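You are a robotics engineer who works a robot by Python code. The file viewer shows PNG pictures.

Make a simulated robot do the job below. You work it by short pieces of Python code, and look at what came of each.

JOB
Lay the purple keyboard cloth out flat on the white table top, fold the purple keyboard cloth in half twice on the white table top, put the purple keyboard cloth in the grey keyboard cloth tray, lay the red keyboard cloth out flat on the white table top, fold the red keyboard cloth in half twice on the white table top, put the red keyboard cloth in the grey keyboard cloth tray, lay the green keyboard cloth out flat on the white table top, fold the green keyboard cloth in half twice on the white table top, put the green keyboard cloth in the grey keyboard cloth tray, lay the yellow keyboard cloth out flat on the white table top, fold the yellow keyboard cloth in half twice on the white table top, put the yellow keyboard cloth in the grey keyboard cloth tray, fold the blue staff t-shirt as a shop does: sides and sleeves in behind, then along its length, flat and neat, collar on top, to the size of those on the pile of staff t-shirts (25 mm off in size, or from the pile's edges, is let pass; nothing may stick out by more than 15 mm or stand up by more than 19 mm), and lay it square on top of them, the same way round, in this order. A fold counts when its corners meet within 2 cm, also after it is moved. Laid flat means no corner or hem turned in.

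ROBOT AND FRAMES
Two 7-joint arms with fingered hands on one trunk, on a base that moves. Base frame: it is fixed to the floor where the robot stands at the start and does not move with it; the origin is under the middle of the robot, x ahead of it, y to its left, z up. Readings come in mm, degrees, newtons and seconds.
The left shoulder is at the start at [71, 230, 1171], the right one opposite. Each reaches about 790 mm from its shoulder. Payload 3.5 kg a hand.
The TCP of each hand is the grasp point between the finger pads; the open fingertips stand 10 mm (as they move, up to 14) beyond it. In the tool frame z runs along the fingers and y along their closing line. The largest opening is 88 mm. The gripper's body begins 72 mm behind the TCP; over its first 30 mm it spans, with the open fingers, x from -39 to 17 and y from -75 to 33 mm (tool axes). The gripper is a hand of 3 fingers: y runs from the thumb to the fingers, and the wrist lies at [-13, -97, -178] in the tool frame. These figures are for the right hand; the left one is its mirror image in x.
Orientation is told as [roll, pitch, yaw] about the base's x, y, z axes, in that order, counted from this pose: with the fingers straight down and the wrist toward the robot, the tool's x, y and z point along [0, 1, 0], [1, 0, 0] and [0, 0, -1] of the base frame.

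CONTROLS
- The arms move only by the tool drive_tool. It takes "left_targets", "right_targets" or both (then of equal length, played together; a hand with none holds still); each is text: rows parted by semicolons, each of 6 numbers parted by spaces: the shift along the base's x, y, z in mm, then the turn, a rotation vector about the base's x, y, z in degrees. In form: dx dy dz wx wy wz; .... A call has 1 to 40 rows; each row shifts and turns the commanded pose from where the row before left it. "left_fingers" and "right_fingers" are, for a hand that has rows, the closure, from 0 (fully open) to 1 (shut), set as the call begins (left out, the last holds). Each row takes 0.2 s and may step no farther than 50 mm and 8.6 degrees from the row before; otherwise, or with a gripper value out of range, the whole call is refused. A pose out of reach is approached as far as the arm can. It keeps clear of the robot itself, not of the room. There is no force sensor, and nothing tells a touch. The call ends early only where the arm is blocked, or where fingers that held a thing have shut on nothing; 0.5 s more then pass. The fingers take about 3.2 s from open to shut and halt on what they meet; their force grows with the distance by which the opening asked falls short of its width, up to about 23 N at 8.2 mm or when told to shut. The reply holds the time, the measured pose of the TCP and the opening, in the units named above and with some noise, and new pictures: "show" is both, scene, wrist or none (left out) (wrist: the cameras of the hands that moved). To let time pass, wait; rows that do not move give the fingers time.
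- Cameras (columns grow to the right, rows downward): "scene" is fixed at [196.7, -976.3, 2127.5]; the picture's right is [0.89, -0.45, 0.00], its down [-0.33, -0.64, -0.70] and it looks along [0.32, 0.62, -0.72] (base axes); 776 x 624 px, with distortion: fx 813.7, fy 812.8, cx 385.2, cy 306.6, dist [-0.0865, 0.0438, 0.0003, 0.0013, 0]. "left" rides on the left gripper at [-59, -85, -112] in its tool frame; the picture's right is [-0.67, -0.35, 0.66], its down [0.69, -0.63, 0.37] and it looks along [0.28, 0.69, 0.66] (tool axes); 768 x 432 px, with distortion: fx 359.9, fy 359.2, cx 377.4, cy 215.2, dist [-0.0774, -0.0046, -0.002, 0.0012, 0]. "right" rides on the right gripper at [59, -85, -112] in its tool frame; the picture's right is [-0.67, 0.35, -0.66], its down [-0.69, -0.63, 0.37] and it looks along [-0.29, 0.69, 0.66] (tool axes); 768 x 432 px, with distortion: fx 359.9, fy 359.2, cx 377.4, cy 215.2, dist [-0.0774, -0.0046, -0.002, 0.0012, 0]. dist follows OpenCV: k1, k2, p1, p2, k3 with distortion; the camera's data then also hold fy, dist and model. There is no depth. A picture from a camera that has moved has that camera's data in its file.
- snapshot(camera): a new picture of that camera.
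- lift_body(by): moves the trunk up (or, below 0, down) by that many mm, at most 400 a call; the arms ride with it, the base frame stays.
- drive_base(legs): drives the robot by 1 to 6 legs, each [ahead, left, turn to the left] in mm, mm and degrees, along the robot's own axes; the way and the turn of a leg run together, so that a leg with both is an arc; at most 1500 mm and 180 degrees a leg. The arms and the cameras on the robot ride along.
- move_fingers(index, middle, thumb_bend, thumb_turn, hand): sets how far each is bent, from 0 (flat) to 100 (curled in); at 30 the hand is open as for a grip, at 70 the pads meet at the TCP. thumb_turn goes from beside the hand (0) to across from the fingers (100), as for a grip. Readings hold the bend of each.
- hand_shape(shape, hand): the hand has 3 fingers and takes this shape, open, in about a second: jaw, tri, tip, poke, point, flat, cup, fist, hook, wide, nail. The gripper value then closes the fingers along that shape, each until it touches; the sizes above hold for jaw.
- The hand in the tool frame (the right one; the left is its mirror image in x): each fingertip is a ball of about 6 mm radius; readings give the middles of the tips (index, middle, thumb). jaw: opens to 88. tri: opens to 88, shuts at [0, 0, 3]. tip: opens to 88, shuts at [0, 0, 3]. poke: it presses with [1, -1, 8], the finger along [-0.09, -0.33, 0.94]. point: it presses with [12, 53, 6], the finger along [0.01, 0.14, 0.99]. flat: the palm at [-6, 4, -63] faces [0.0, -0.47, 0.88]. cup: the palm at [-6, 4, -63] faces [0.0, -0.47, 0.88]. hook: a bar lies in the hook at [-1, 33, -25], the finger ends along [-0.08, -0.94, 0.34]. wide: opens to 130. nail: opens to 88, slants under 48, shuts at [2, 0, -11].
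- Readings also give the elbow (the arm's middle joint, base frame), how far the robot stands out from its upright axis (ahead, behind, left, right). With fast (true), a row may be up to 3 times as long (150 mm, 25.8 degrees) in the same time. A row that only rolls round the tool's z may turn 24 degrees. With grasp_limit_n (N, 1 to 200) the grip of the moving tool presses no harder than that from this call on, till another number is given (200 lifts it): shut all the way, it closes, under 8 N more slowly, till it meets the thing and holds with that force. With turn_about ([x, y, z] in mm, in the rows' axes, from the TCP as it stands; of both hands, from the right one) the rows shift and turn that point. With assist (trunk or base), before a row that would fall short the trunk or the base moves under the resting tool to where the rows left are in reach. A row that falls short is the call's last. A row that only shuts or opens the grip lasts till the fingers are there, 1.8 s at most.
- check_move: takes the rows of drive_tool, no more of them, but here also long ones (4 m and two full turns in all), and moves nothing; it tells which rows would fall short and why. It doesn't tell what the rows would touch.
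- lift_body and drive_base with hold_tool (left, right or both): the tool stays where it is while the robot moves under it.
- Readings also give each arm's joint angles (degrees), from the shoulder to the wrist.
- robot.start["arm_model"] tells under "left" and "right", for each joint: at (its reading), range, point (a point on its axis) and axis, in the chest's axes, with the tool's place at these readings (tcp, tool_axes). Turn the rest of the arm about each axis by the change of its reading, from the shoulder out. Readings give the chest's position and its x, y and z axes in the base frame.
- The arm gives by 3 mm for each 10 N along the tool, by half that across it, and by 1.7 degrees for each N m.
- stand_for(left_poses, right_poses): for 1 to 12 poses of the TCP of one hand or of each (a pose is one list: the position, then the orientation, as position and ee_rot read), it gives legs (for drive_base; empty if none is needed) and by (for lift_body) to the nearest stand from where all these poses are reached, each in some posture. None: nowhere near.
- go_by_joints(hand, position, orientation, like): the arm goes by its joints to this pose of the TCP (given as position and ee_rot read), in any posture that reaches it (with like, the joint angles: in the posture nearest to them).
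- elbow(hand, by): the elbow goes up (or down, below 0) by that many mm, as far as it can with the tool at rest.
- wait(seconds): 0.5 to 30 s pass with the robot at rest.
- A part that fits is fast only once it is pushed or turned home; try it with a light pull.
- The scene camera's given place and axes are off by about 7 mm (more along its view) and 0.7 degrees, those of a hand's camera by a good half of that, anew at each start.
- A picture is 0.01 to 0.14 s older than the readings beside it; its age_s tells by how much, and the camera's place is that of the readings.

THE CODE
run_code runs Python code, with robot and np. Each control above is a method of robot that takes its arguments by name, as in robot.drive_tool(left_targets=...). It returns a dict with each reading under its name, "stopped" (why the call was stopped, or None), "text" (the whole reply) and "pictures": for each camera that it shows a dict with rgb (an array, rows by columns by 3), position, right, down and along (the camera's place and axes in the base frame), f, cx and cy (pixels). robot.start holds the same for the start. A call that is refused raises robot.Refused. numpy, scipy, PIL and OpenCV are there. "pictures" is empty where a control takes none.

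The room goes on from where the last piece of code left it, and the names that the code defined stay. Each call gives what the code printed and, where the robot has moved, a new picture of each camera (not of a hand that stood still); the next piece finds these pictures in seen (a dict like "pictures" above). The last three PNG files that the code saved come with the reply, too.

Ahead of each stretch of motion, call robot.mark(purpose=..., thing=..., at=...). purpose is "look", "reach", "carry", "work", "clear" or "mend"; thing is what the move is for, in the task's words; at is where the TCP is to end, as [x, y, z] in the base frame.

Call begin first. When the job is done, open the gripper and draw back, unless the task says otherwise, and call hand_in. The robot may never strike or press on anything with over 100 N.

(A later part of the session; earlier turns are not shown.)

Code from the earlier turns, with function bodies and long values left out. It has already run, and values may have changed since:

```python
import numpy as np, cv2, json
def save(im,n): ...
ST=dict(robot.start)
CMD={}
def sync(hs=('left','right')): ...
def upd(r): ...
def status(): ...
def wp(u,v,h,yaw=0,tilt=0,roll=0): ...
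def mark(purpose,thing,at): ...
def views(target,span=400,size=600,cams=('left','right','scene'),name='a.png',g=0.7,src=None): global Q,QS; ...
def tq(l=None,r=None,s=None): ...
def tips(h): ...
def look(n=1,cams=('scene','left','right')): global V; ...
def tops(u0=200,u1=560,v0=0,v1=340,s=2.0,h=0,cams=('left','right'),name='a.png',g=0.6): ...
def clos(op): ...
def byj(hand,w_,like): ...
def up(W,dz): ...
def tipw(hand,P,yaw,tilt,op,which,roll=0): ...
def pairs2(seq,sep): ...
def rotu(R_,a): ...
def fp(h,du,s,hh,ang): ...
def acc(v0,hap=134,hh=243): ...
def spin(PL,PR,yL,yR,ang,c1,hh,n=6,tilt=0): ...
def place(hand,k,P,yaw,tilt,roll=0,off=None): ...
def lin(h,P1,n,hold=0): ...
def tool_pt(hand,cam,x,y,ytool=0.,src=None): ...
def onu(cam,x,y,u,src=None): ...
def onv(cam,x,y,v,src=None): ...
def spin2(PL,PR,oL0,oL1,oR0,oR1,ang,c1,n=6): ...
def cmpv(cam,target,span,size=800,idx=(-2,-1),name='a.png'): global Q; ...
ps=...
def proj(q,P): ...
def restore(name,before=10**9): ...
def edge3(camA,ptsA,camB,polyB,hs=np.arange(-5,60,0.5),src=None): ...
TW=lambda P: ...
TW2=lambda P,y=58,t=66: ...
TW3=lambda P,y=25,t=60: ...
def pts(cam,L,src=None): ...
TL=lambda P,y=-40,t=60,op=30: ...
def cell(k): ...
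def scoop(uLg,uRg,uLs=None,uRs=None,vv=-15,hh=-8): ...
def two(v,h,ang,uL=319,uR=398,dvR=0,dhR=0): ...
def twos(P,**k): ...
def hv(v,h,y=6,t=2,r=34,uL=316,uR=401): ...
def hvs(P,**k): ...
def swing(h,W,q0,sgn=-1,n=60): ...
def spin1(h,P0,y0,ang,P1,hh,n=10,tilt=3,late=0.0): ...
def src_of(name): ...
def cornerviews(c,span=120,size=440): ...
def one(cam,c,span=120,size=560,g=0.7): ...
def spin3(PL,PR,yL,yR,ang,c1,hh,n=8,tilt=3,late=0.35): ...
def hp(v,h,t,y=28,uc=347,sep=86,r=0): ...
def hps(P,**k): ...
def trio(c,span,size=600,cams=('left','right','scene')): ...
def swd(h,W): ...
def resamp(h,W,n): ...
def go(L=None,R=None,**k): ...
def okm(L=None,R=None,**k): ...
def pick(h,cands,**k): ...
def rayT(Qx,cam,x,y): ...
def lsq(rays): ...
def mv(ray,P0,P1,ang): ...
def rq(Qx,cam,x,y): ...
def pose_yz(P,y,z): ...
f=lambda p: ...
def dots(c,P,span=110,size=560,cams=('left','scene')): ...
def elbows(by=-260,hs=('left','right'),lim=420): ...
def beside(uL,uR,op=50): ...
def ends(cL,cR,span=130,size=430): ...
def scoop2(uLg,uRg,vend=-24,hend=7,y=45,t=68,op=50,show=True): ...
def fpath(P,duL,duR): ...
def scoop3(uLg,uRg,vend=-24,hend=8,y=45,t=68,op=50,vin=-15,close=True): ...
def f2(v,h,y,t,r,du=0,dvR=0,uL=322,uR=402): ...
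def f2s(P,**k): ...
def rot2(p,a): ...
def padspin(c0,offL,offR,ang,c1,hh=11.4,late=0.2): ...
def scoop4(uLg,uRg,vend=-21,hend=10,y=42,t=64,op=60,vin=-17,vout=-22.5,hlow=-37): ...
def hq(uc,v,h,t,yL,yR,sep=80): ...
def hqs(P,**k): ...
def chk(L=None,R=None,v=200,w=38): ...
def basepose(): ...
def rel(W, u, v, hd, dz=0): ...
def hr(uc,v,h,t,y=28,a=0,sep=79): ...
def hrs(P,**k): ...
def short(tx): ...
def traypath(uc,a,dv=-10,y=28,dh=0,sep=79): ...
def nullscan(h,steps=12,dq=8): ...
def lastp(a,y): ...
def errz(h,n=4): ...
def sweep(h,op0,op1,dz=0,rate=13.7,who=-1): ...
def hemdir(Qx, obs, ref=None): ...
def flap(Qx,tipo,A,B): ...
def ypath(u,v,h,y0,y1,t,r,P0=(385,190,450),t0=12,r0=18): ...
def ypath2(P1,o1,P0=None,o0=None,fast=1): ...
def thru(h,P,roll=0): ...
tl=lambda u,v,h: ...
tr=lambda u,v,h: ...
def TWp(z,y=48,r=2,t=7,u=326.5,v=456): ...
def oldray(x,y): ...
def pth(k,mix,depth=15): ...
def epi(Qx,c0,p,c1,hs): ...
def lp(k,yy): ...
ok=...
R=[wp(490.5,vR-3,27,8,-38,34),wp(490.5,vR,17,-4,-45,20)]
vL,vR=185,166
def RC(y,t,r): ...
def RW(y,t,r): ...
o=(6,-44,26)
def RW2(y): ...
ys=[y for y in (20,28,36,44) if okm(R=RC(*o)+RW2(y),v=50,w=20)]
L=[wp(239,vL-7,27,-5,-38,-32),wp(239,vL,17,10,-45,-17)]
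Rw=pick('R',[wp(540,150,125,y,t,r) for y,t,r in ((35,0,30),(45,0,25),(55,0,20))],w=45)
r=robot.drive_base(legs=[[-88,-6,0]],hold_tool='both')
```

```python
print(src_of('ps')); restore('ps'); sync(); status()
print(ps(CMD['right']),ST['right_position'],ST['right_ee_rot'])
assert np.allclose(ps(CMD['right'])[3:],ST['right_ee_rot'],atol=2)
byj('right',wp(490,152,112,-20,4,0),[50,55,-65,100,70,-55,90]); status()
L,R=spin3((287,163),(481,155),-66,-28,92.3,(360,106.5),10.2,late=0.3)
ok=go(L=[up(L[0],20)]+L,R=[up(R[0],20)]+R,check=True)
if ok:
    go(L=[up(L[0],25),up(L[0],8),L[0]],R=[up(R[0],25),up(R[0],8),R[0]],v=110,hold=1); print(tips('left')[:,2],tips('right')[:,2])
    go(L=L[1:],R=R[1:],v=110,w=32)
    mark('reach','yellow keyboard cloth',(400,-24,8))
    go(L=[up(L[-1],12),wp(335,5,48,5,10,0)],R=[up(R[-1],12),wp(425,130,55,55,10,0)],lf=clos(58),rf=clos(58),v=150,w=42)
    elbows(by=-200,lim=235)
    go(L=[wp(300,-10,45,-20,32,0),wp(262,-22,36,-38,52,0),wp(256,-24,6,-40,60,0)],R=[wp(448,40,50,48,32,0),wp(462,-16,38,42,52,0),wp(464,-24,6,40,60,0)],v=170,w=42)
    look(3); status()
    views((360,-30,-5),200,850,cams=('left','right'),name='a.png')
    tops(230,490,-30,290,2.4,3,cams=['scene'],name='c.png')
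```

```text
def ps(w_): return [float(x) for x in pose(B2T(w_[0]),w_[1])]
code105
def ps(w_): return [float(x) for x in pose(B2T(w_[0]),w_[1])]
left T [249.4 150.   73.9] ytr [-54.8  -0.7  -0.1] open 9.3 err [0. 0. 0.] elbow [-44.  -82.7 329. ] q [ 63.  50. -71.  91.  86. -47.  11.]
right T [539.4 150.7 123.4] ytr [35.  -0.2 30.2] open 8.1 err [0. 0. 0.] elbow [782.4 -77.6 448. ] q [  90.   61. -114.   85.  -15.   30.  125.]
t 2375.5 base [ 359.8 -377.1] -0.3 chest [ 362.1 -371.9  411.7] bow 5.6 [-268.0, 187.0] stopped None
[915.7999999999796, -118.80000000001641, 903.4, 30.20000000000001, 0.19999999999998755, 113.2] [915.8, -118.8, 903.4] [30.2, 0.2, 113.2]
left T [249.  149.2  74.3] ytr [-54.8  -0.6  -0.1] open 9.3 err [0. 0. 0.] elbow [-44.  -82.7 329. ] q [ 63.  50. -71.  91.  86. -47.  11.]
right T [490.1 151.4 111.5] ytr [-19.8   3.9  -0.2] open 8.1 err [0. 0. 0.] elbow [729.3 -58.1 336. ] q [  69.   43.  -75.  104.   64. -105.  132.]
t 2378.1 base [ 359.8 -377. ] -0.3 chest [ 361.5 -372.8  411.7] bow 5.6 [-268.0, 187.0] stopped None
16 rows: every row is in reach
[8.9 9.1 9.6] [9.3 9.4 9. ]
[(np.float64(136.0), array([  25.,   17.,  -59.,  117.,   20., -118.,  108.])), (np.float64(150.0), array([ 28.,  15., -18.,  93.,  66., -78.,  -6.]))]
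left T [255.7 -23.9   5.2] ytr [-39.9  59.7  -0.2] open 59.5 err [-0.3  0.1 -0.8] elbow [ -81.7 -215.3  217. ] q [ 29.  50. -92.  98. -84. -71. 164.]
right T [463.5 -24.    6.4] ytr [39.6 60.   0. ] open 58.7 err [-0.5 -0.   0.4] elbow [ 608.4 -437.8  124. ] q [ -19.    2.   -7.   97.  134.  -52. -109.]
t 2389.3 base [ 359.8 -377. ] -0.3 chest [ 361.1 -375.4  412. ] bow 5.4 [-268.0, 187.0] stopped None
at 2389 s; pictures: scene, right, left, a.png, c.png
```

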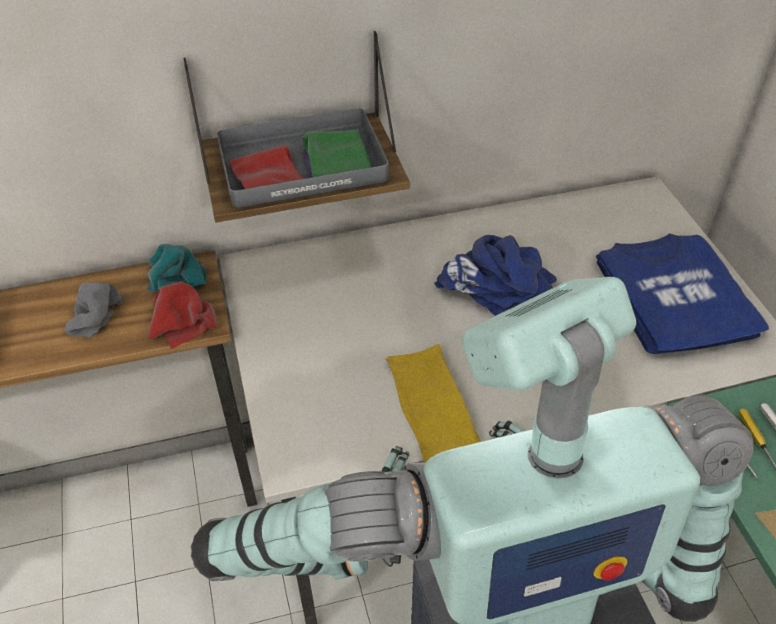

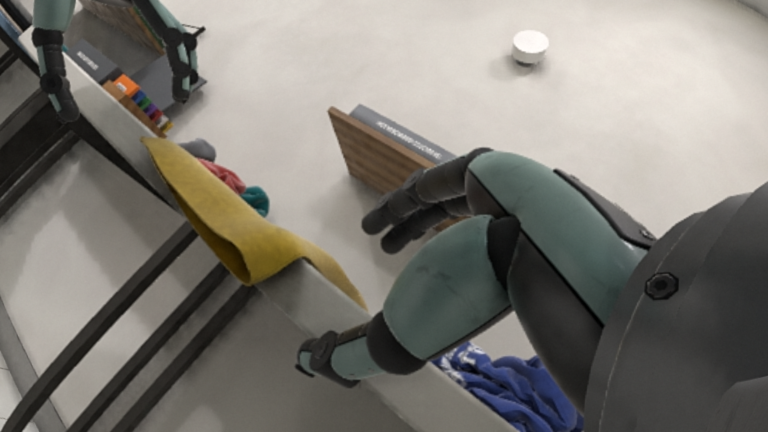

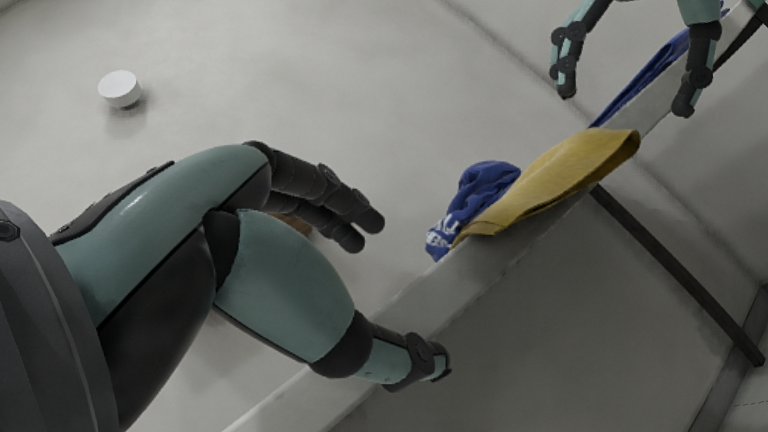

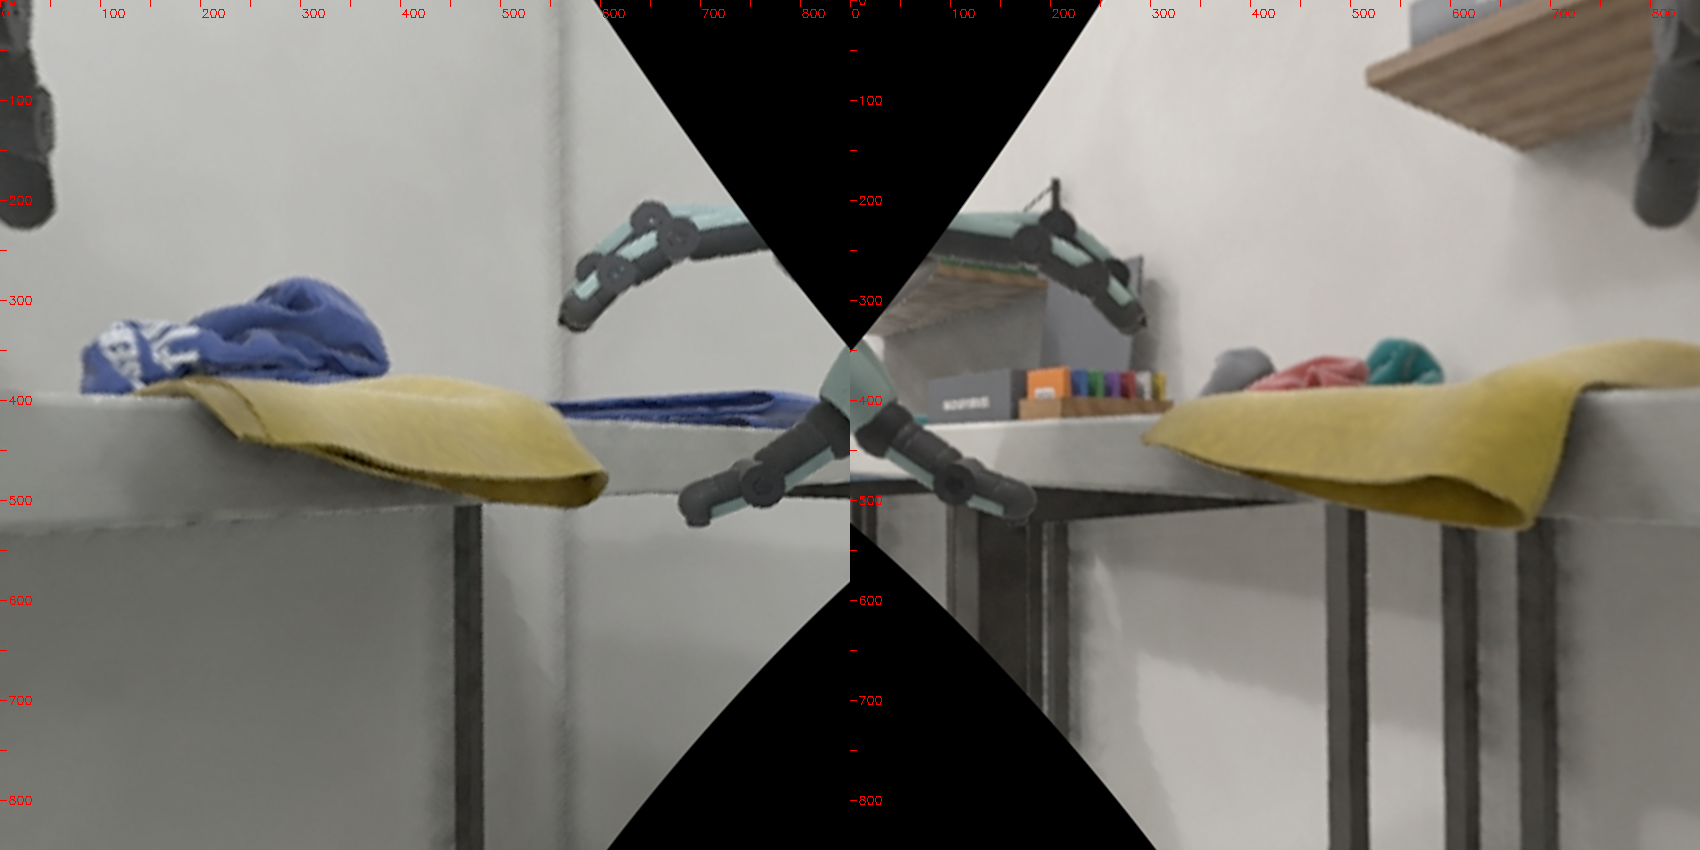

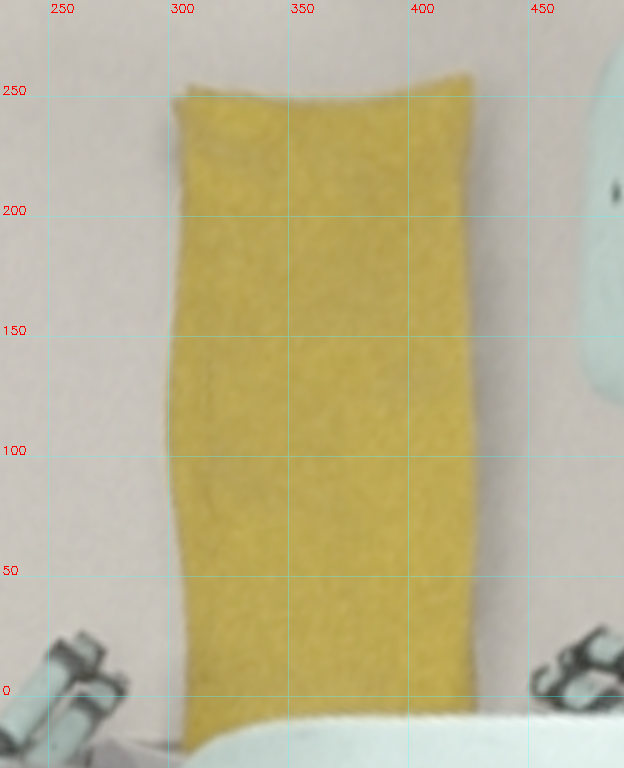

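```python
cb=tq(l=(238,437),r=(290,438)); ct=tq(l=(272,440),r=(292,437)); cr=tq(l=(605,485),r=(680,522)); print(cb,ct,cr)
uLg=max(cb[0][0],ct[0][0])+15; uRg=cr[0][0]-19; print(uLg,uRg)
sync(); K=dict(uL=uLg,uR=uRg)
def seq(y,t):
    tl=lambda u,v,h: tipw('left',(u,v,h),-y,t,58,'thumb'); tr_=lambda u,v,h: tipw('right',(u,v,h),y,t,58,'thumb')
    L=[tl(280,-24,-38),tl(uLg+1,-16,-38.5),wp(uLg,-24,8,-y,t,0)]; R=[tr_(450,-24,-38),tr_(uRg-1,-16,-38.5),wp(uRg,-24,8,y,t,0)]
    L1,R1=f2s([(-10,42,-36,54,6,0,0),(28,92,-22,32,20,-1,0),(70,128,-6,12,30,-2,1),(96,138,4,0,33,-3,1)],**K)
    L2,R2=f2s([(96,138,4,0,33,-3,1),(141,110,8,-18,32,-4,1),(188,62,11,-35,31,-4,1),(208,38,12,-43,30,-4,1)],**K)
    L2+=[wp(326,232,21,12,-46,-30),wp(290,244,25,8,-43,-24)]; R2+=[wp(409,230,23,-4,-46,30),wp(445,242,26,-2,-43,24)]
    return L+L1+[rel(w,360,-288,0) for w in L2],R+R1+[rel(w,360,-288,0) for w in R2]
for y,t in((42,64),(40,61),(36,60)):
    L,R=seq(y,t)
    for nm,a in (('L',dict(L=L)),('R',dict(R=R))):
        ok,n,tx=chk(v=200,w=36,**a); print(y,t,nm,ok,n,[s[:170] for s in short(tx)])
```

```text
(array([306.9, -31.5,  -8.2]), [0.3, 0.3]) (array([312.5, -34.7,  -8.4]), [0.7, 0.7]) (array([429.6, -35.1, -21.8]), [1.0, 1.0])
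327.4901986285957 410.6005902940351
42 64 L True 25 []
42 64 R True 27 []
40 61 L True 25 []
40 61 R True 27 []
36 60 L True 25 []
36 60 R True 27 []
at 2389 s; pictures: scene
```

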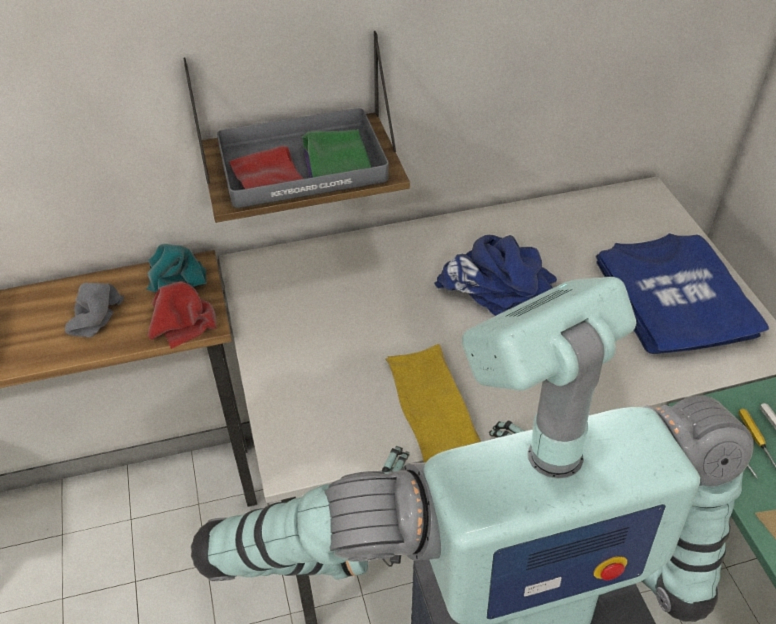

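```python
print(src_of('scoop3')); print(src_of('f2'))
mark('reach','yellow keyboard cloth',(uRg,-21,9))
scoop4(uLg,uRg,vend=-21,hend=9.5,op=58,vin=-16,hlow=-38.5,vout=-22.5); status()
tops(230,490,-30,290,2.4,3,cams=['scene'],name='c.png')
```

```text
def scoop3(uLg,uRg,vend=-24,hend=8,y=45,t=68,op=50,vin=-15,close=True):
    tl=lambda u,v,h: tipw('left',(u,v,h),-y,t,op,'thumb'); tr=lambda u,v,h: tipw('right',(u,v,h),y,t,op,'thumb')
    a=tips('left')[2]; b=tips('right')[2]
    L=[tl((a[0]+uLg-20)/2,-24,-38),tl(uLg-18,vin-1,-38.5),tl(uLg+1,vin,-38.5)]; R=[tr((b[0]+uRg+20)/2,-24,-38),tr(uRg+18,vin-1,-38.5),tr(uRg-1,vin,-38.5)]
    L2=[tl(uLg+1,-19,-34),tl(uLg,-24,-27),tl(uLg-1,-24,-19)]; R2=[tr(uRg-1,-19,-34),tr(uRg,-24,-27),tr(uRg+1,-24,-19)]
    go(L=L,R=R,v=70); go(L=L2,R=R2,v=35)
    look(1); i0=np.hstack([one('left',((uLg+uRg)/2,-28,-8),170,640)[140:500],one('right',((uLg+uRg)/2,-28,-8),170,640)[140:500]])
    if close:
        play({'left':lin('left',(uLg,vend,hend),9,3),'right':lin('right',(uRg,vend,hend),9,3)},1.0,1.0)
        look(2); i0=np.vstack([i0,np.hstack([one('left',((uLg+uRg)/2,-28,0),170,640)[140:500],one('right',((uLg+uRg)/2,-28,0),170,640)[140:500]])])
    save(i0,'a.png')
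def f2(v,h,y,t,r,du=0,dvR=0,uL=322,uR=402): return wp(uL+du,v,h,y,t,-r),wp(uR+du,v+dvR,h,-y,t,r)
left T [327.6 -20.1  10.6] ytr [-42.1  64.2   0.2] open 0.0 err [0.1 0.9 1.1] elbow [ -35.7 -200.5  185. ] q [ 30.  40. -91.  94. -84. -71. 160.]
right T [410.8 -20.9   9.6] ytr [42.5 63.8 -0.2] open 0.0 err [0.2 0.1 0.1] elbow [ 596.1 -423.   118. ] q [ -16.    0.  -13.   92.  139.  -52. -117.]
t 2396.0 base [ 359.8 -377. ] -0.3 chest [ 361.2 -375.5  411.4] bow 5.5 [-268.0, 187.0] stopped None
at 2397 s; pictures: scene, right, left, a.png, c.png
```

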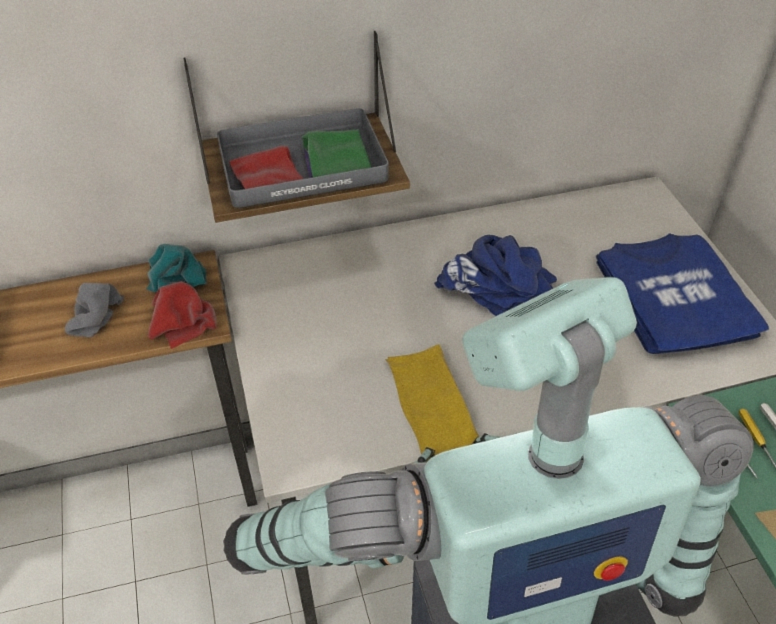

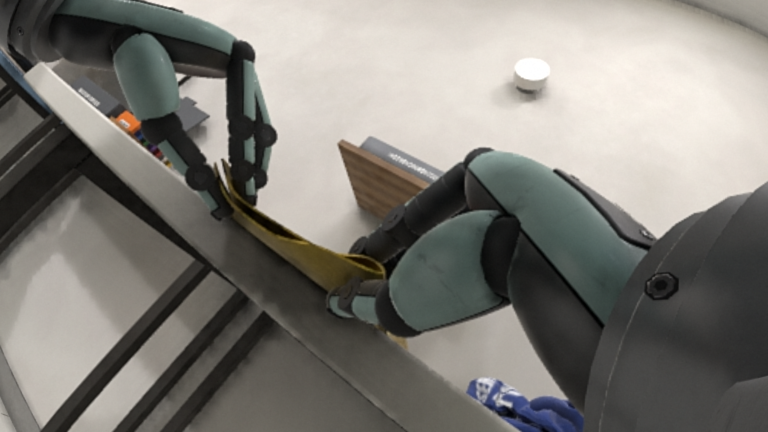

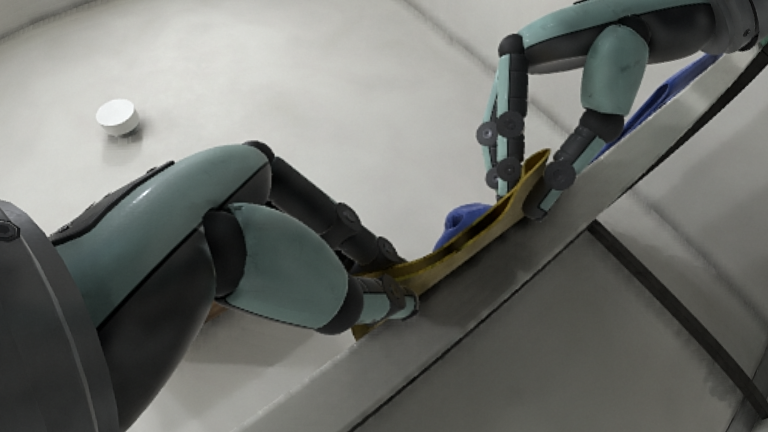

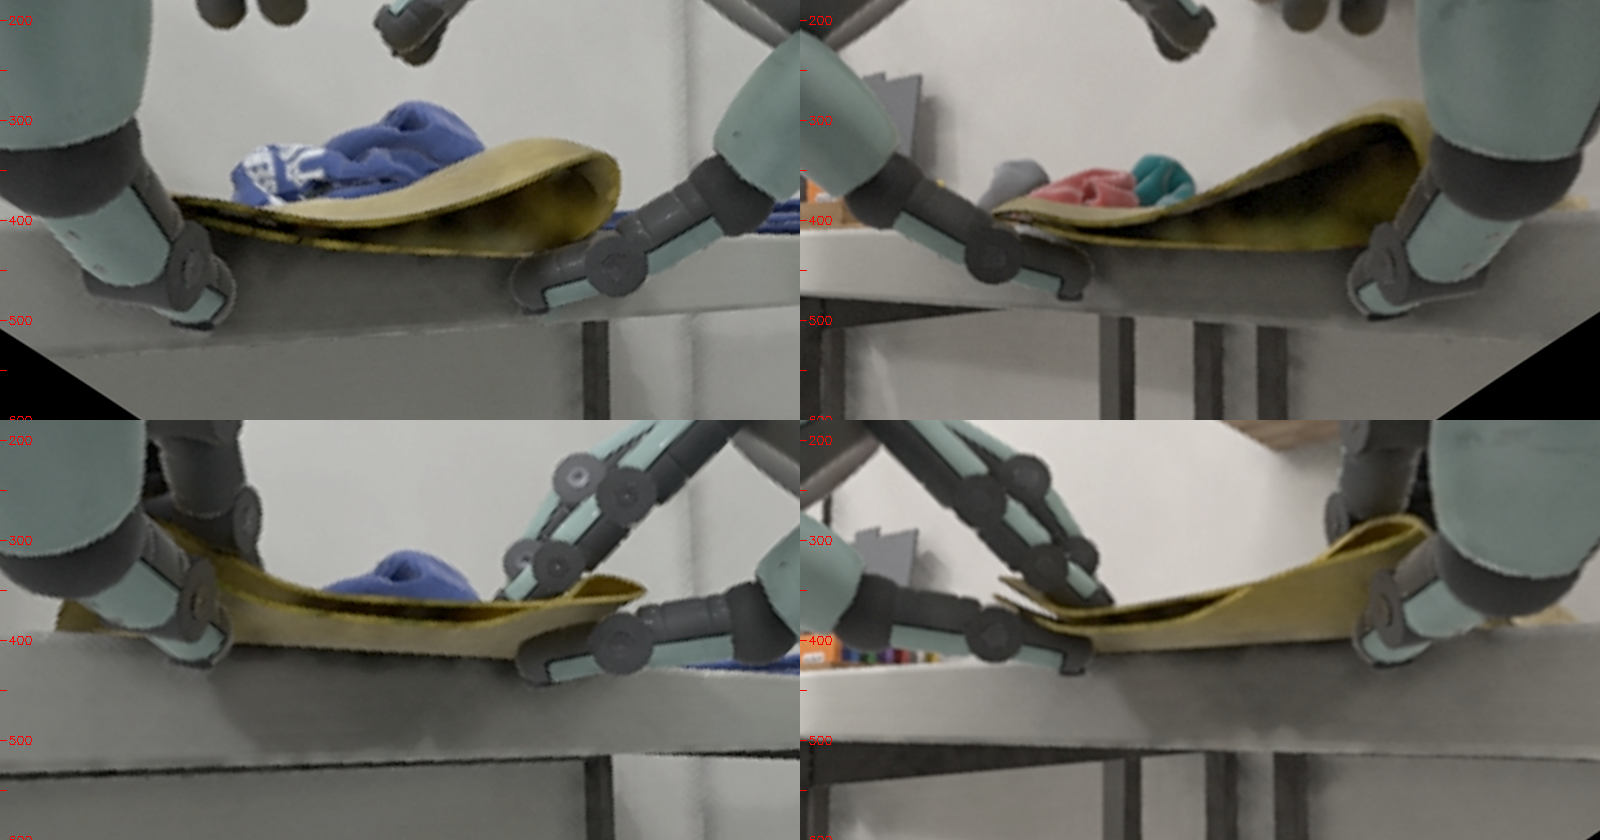

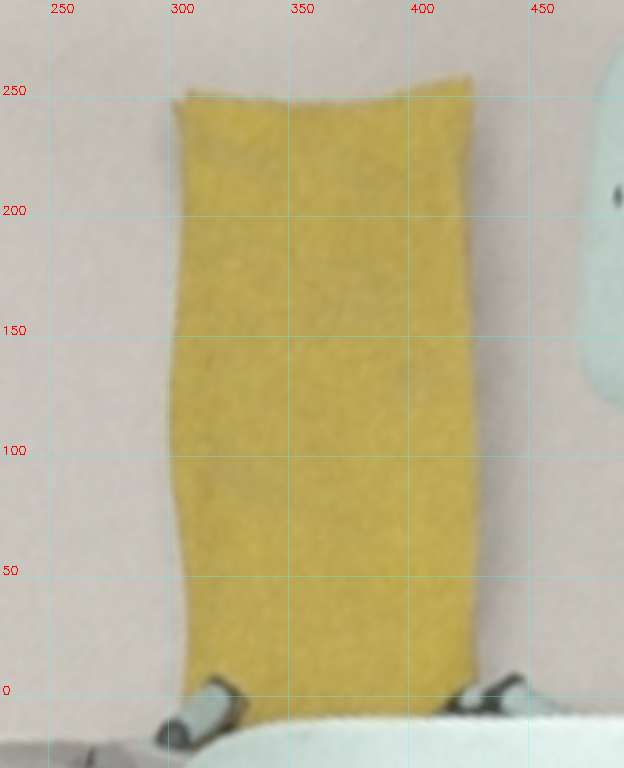

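```python
sync(); mark('work','yellow keyboard cloth',(408,228,21))
K=dict(uL=327.5,uR=410.5)
L,R=f2s([(-8,42,-36,54,6,0,0),(28,92,-22,32,20,-1,0),(70,128,-6,12,30,-2,1),(96,138,4,0,33,-2,1)],**K)
go(L=L,R=R,v=120,w=36)
r=robot.drive_base(legs=[[85,0,0]],hold_tool='both'); upd(r); sync(); status()
L,R=f2s([(141,110,8,-18,32,-3,0),(188,62,11,-35,31,-3,0),(208,38,12,-43,30,-3,0)],**K)
if go(L=L,R=R,check=True):
    go(L=L,R=R,v=100); look(4); status()
    tops(240,480,60,290,2.4,4,cams=['left','right','scene'],name='a.png')
    views((362,228,20),190,850,cams=('left','right'),name='b.png',g=0.55)
```

```text
left T [325.6  93.4 136.6] ytr [  4.    0.2 -33.2] open 0.0 err [0. 0. 0.] elbow [-59.9 -16.6 317. ] q [ 59.  53. -78. 135.  37. -79. 144.]
right T [408.3  93.7 137.6] ytr [-4.1 -0.1 33. ] open 0.0 err [0. 0. 0.] elbow [616.2  48.  541. ] q [ 118.   32. -142.  134.  158.   68.   -5.]
t 2403.2 base [ 359.  -293.1] -0.1 chest [ 361.3 -290.7  411.6] bow 5.5 [-267.0, 187.0] stopped None
7 rows: every row is in reach
left T [324.6 209.1  38.7] ytr [ 12.1 -42.8 -30.1] open 0.0 err [0.1 1.1 0.7] elbow [ 21.9  32.2 317. ] q [ 68.  37. -79.  76. 105. -59.  94.]
right T [408.3 209.4  38.4] ytr [-11.7 -42.9  30.1] open 0.0 err [0.8 1.4 0.4] elbow [640.   66.3 427. ] q [  96.   31. -128.   75.  157.  -27.   57.]
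t 2406.1 base [ 359.  -293.2] -0.1 chest [ 361.6 -289.1  411.3] bow 5.6 [-267.0, 187.0] stopped None
at 2406 s; pictures: scene, right, left, a.png, b.png
```

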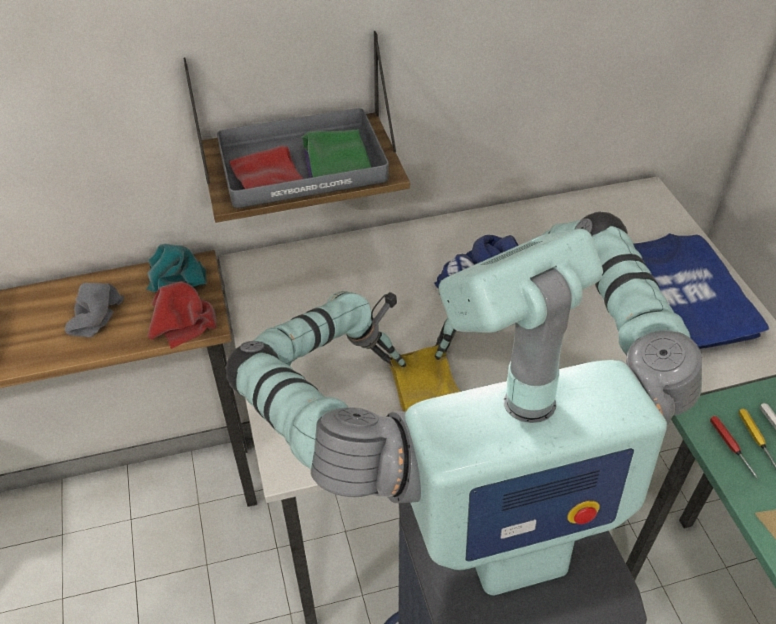

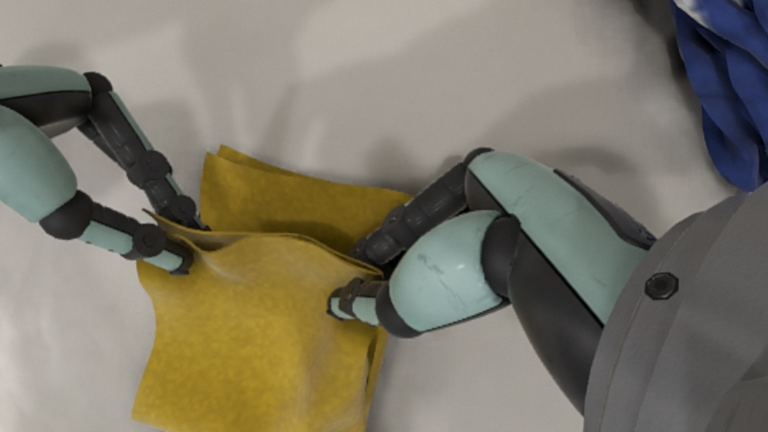

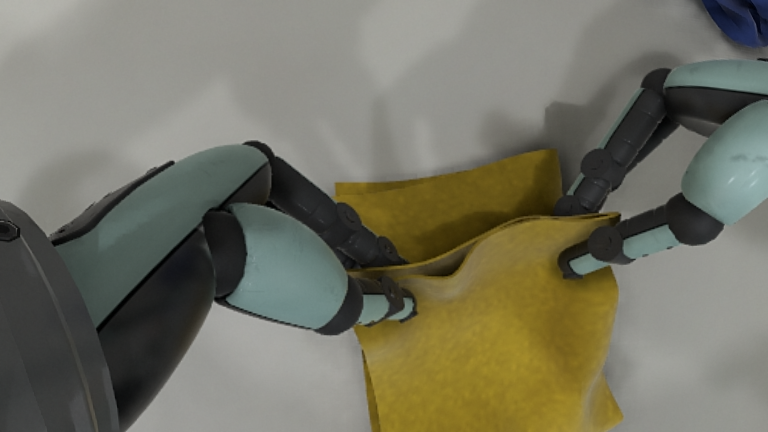

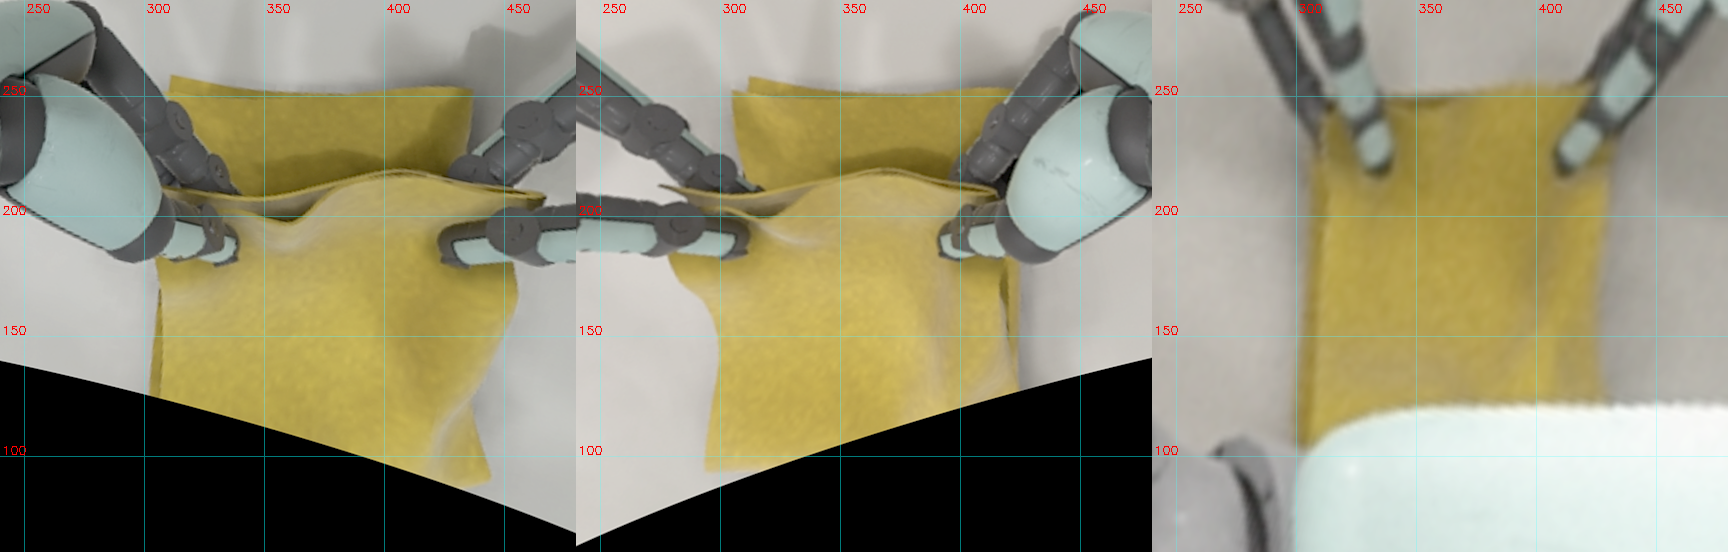

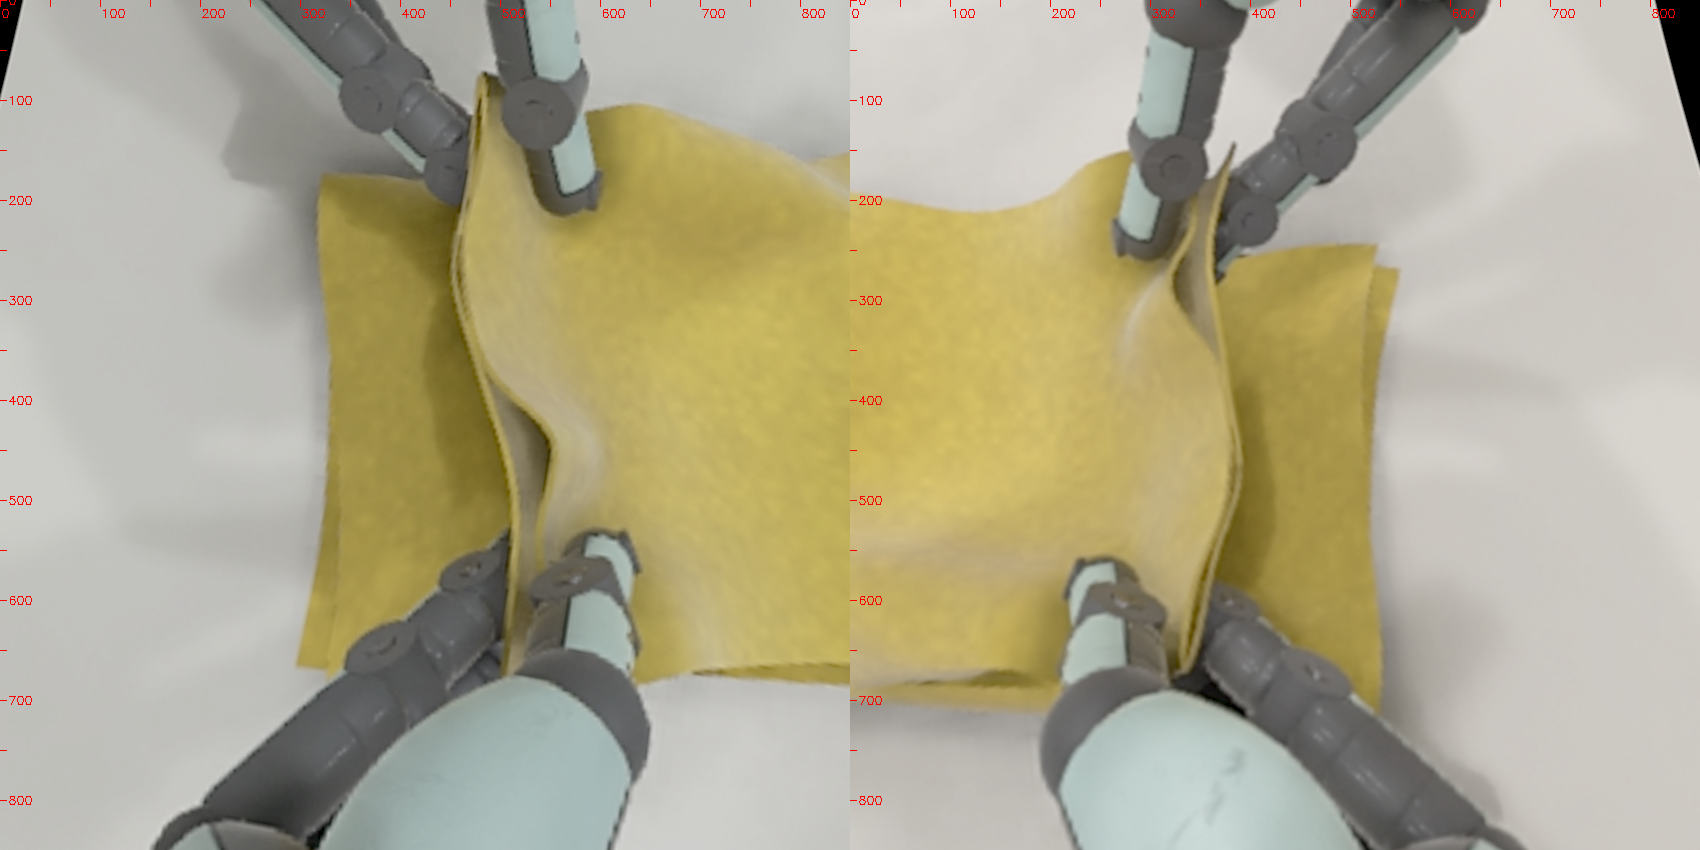

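```python
vL=238; vR=232; sync()
def RC(y,r): return [wp(409,vR-4,29,y-2,-45,r),wp(410,vR,23,y,-46,r)]
def RW(y,r): return [wp(425,vR+5,23,y,-45,r-2),wp(445,vR+12,26,y+2,-43,r-6),wp(454,vR+10,62,y+12,-30,15)]
o=[c for c in ((-4,30),(-8,30),(-10,32),(0,30),(6,32)) if okm(R=RC(*c)+RW(*c),v=50,w=25)]; print(o); o=o[0]
go(L=[wp(325.5,vL-4,28,12,-45,-30),wp(326.5,vL,21,12,-46,-30)],R=RC(*o),v=40,w=25)
look(2); tops(240,480,60,290,2.4,4,cams=['left','right','scene'],name='b.png'); print(tips('left'),tips('right'))
mark('clear','yellow keyboard cloth',(440,240,70))
for h in('left','right'): upd(robot.move_fingers(index=70,middle=70,thumb_bend=46,hand=h))
sync()
go(L=[wp(310,vL+5,22,12,-45,-28),wp(290,vL+12,25,8,-43,-24),wp(281,vL+12,60,-5,-30,-15)],R=RW(*o),v=60)
go(L=wp(290,235,70,-45,-8,0),R=wp(440,235,70,45,-8,0),lf=clos(10),rf=clos(10),w=45); look(4); status()
tops(240,480,60,290,3.4,4,cams=['left','right'],name='a.png')
views((308,255,6),100,700,cams=('left','right'),name='c.png')
```

```text
[(-4, 30), (-8, 30), (-10, 32), (0, 30), (6, 32)]
[[334.7 240.5  20.2]
 [323.4 232.8  14.2]
 [330.7 228.3  25.4]] [[404.9 233.1  22.6]
 [416.3 226.2  16.4]
 [407.7 224.5  28.2]]
left T [290.4 234.4  70.1] ytr [-45.   -8.1   0.1] open 9.9 err [ 0.4 -0.6  0.1] elbow [  3.4  32.4 341. ] q [ 71.  42. -78.  88.  80. -56.  36.]
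right T [440.3 235.   70.2] ytr [45.  -7.7 -0.3] open 9.6 err [0.3 0.  0.2] elbow [692.4  54.8 428. ] q [  92.   42. -109.   88.   84.  -31.   40.]
t 2414.4 base [ 359.  -293.2] -0.1 chest [ 361.7 -289.1  410.8] bow 5.6 [-267.0, 187.0] stopped None
at 2414 s; pictures: scene, right, left, b.png, a.png, c.png
```

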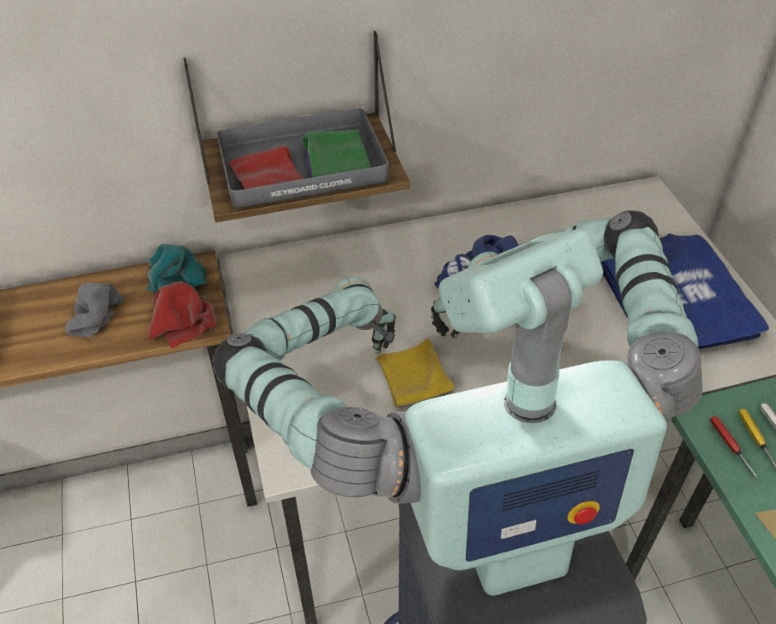

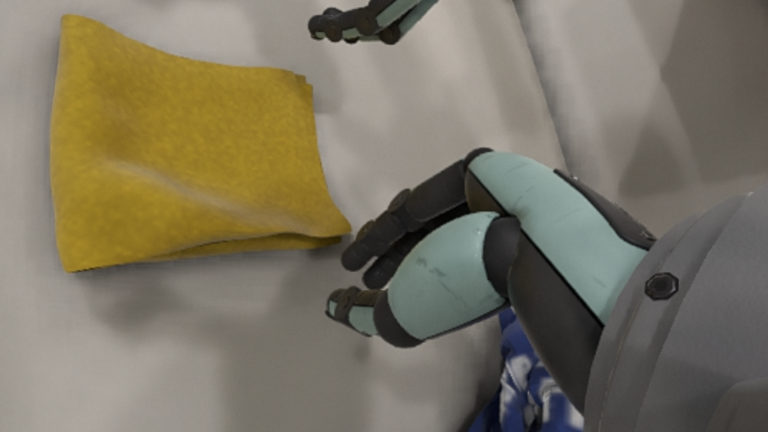

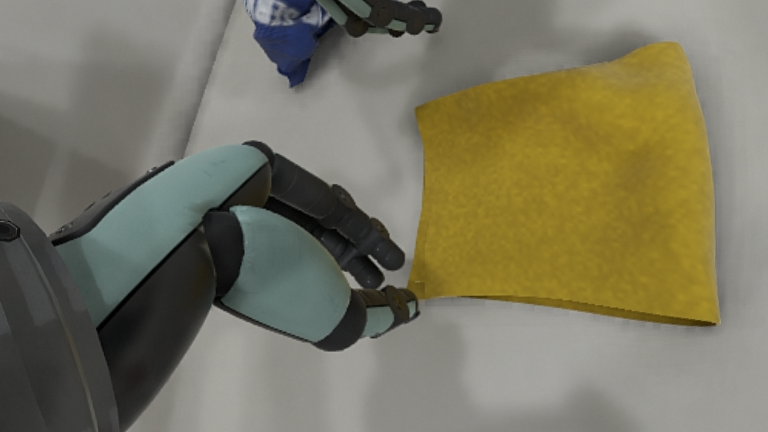

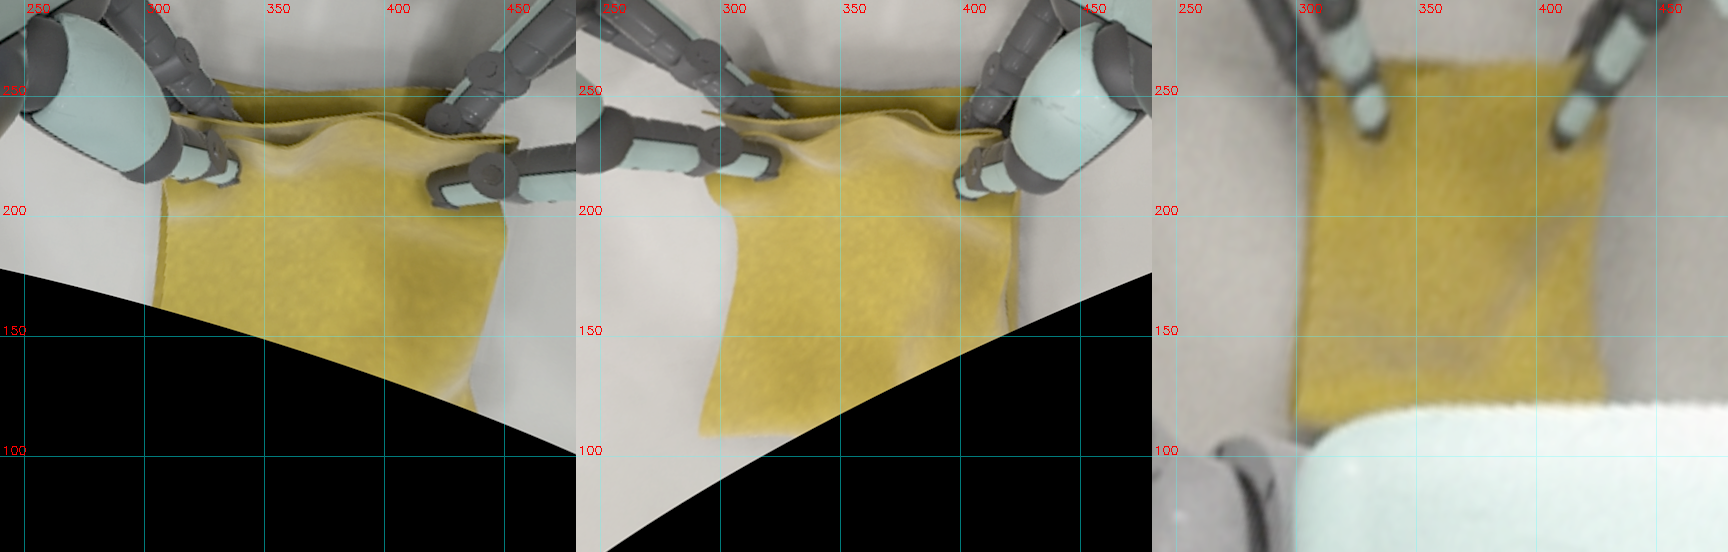

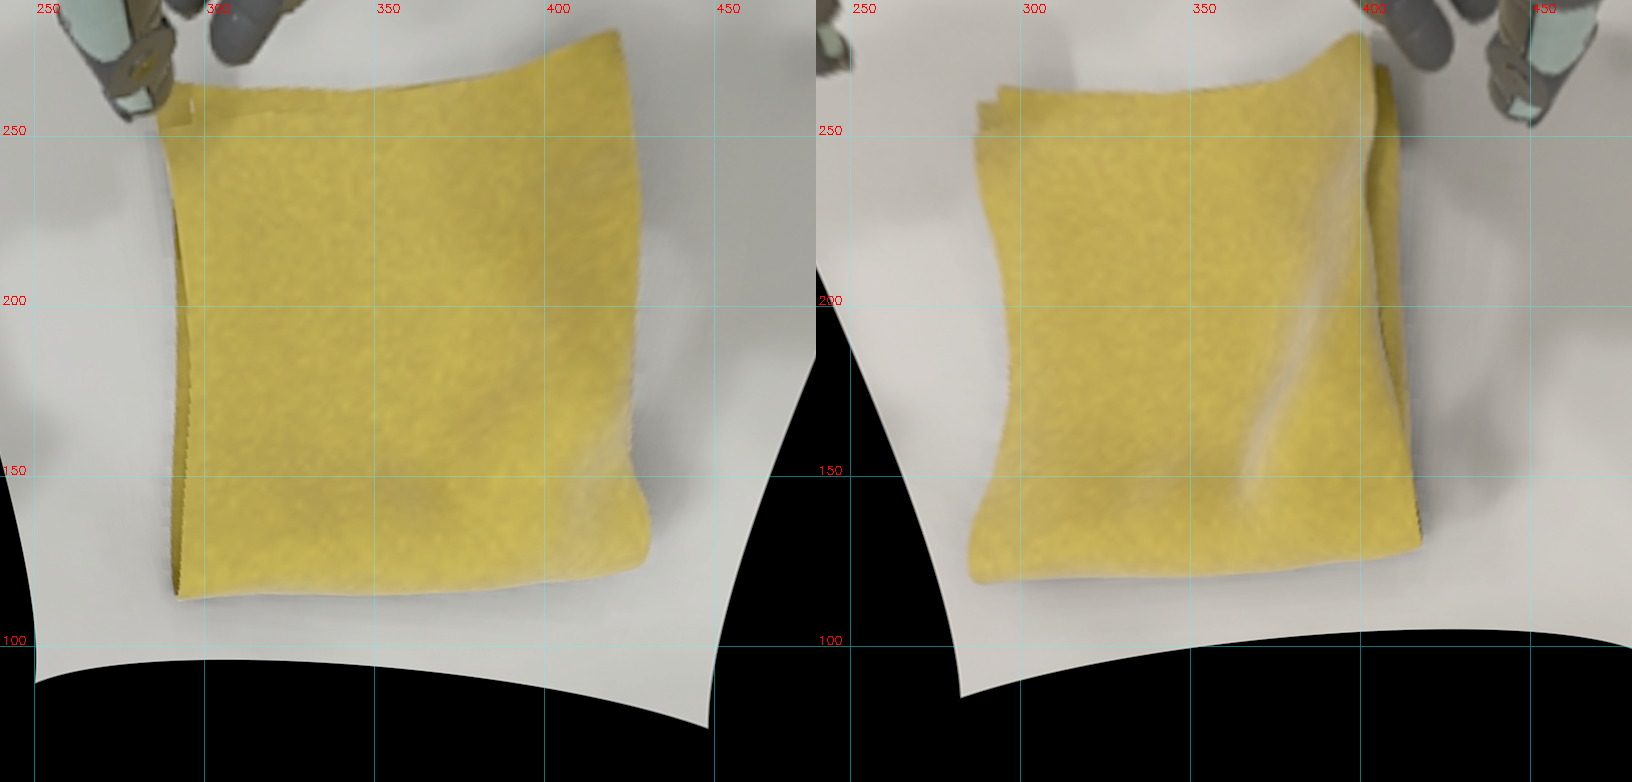

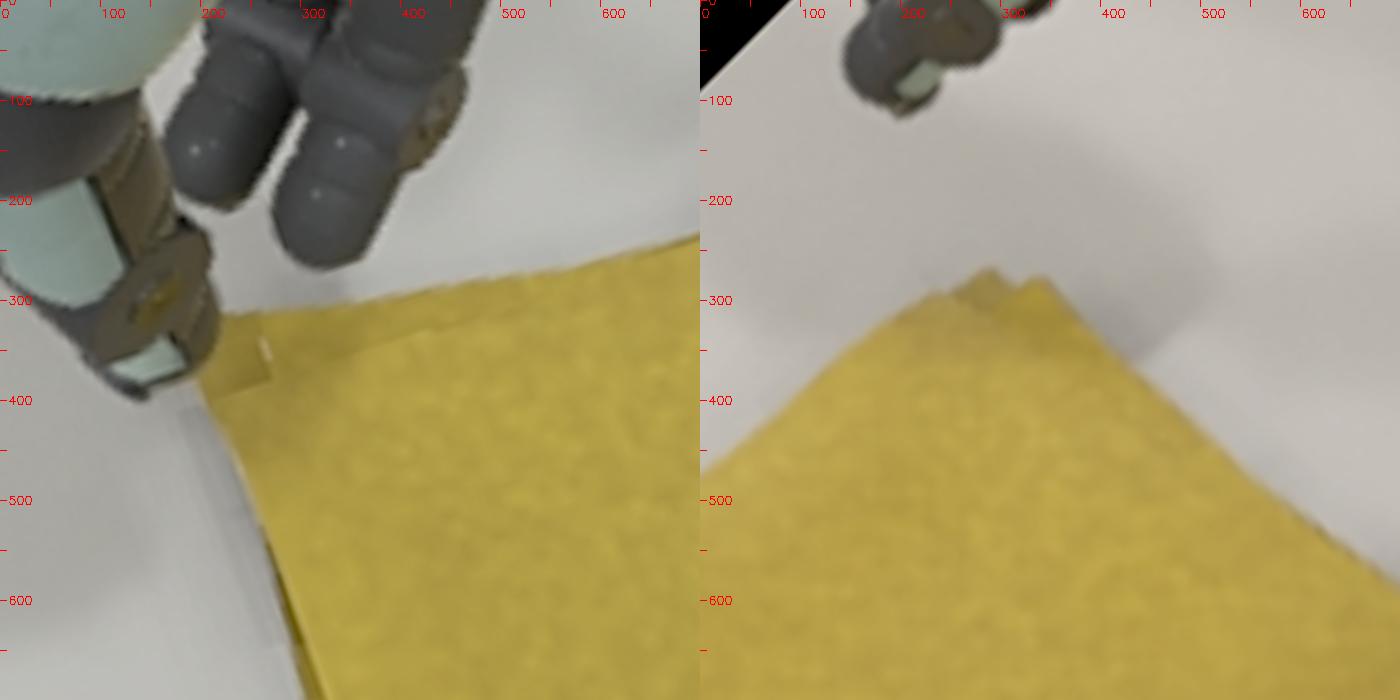

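```python
upd(robot.wait(seconds=0.5)); sync()
mark('carry','yellow keyboard cloth',(385,150,11))
padspin((352,192),rot2((-26,27),2),rot2((26,-30),2),91,(358,125))
r=robot.drive_base(legs=[[-85,0,0]],hold_tool='both'); upd(r); sync()
c0=np.array([358,125.]); oL=np.array([-38,30.]); oR=np.array([14,-30.]); d=oR-oL; ph=np.degrees(np.arctan2(d[1],d[0]))
go(L=wp(*(c0+oL),45,ph-46,3,0),R=wp(*(c0+oR),45,ph+46,3,0),w=45); look(4); status()
tops(250,470,20,230,2.7,6,cams=['left','right','scene'],name='a.png')
```

```text
[ 9.6  9.7 11. ] [10.5 11.2 11.2]
left T [320.  155.6  45. ] ytr [-95.2   3.2   0.1] open 8.1 err [0.  0.6 0. ] elbow [ 57.4 -59.5 275. ] q [ 61.  28. -56.  60. 119. -73. -48.]
right T [371.8  94.9  45.1] ytr [-2.9  2.7 -0.1] open 7.2 err [-0.2 -0.1  0.1] elbow [612.4 -17.1 388. ] q [  89.   24. -108.   99.   60.  -82.  144.]
t 2428.0 base [ 360.8 -375.8] -0.4 chest [ 361.1 -372.9  411.8] bow 5.6 [-268.0, 187.0] stopped None
at 2428 s; pictures: scene, right, left, a.png
```

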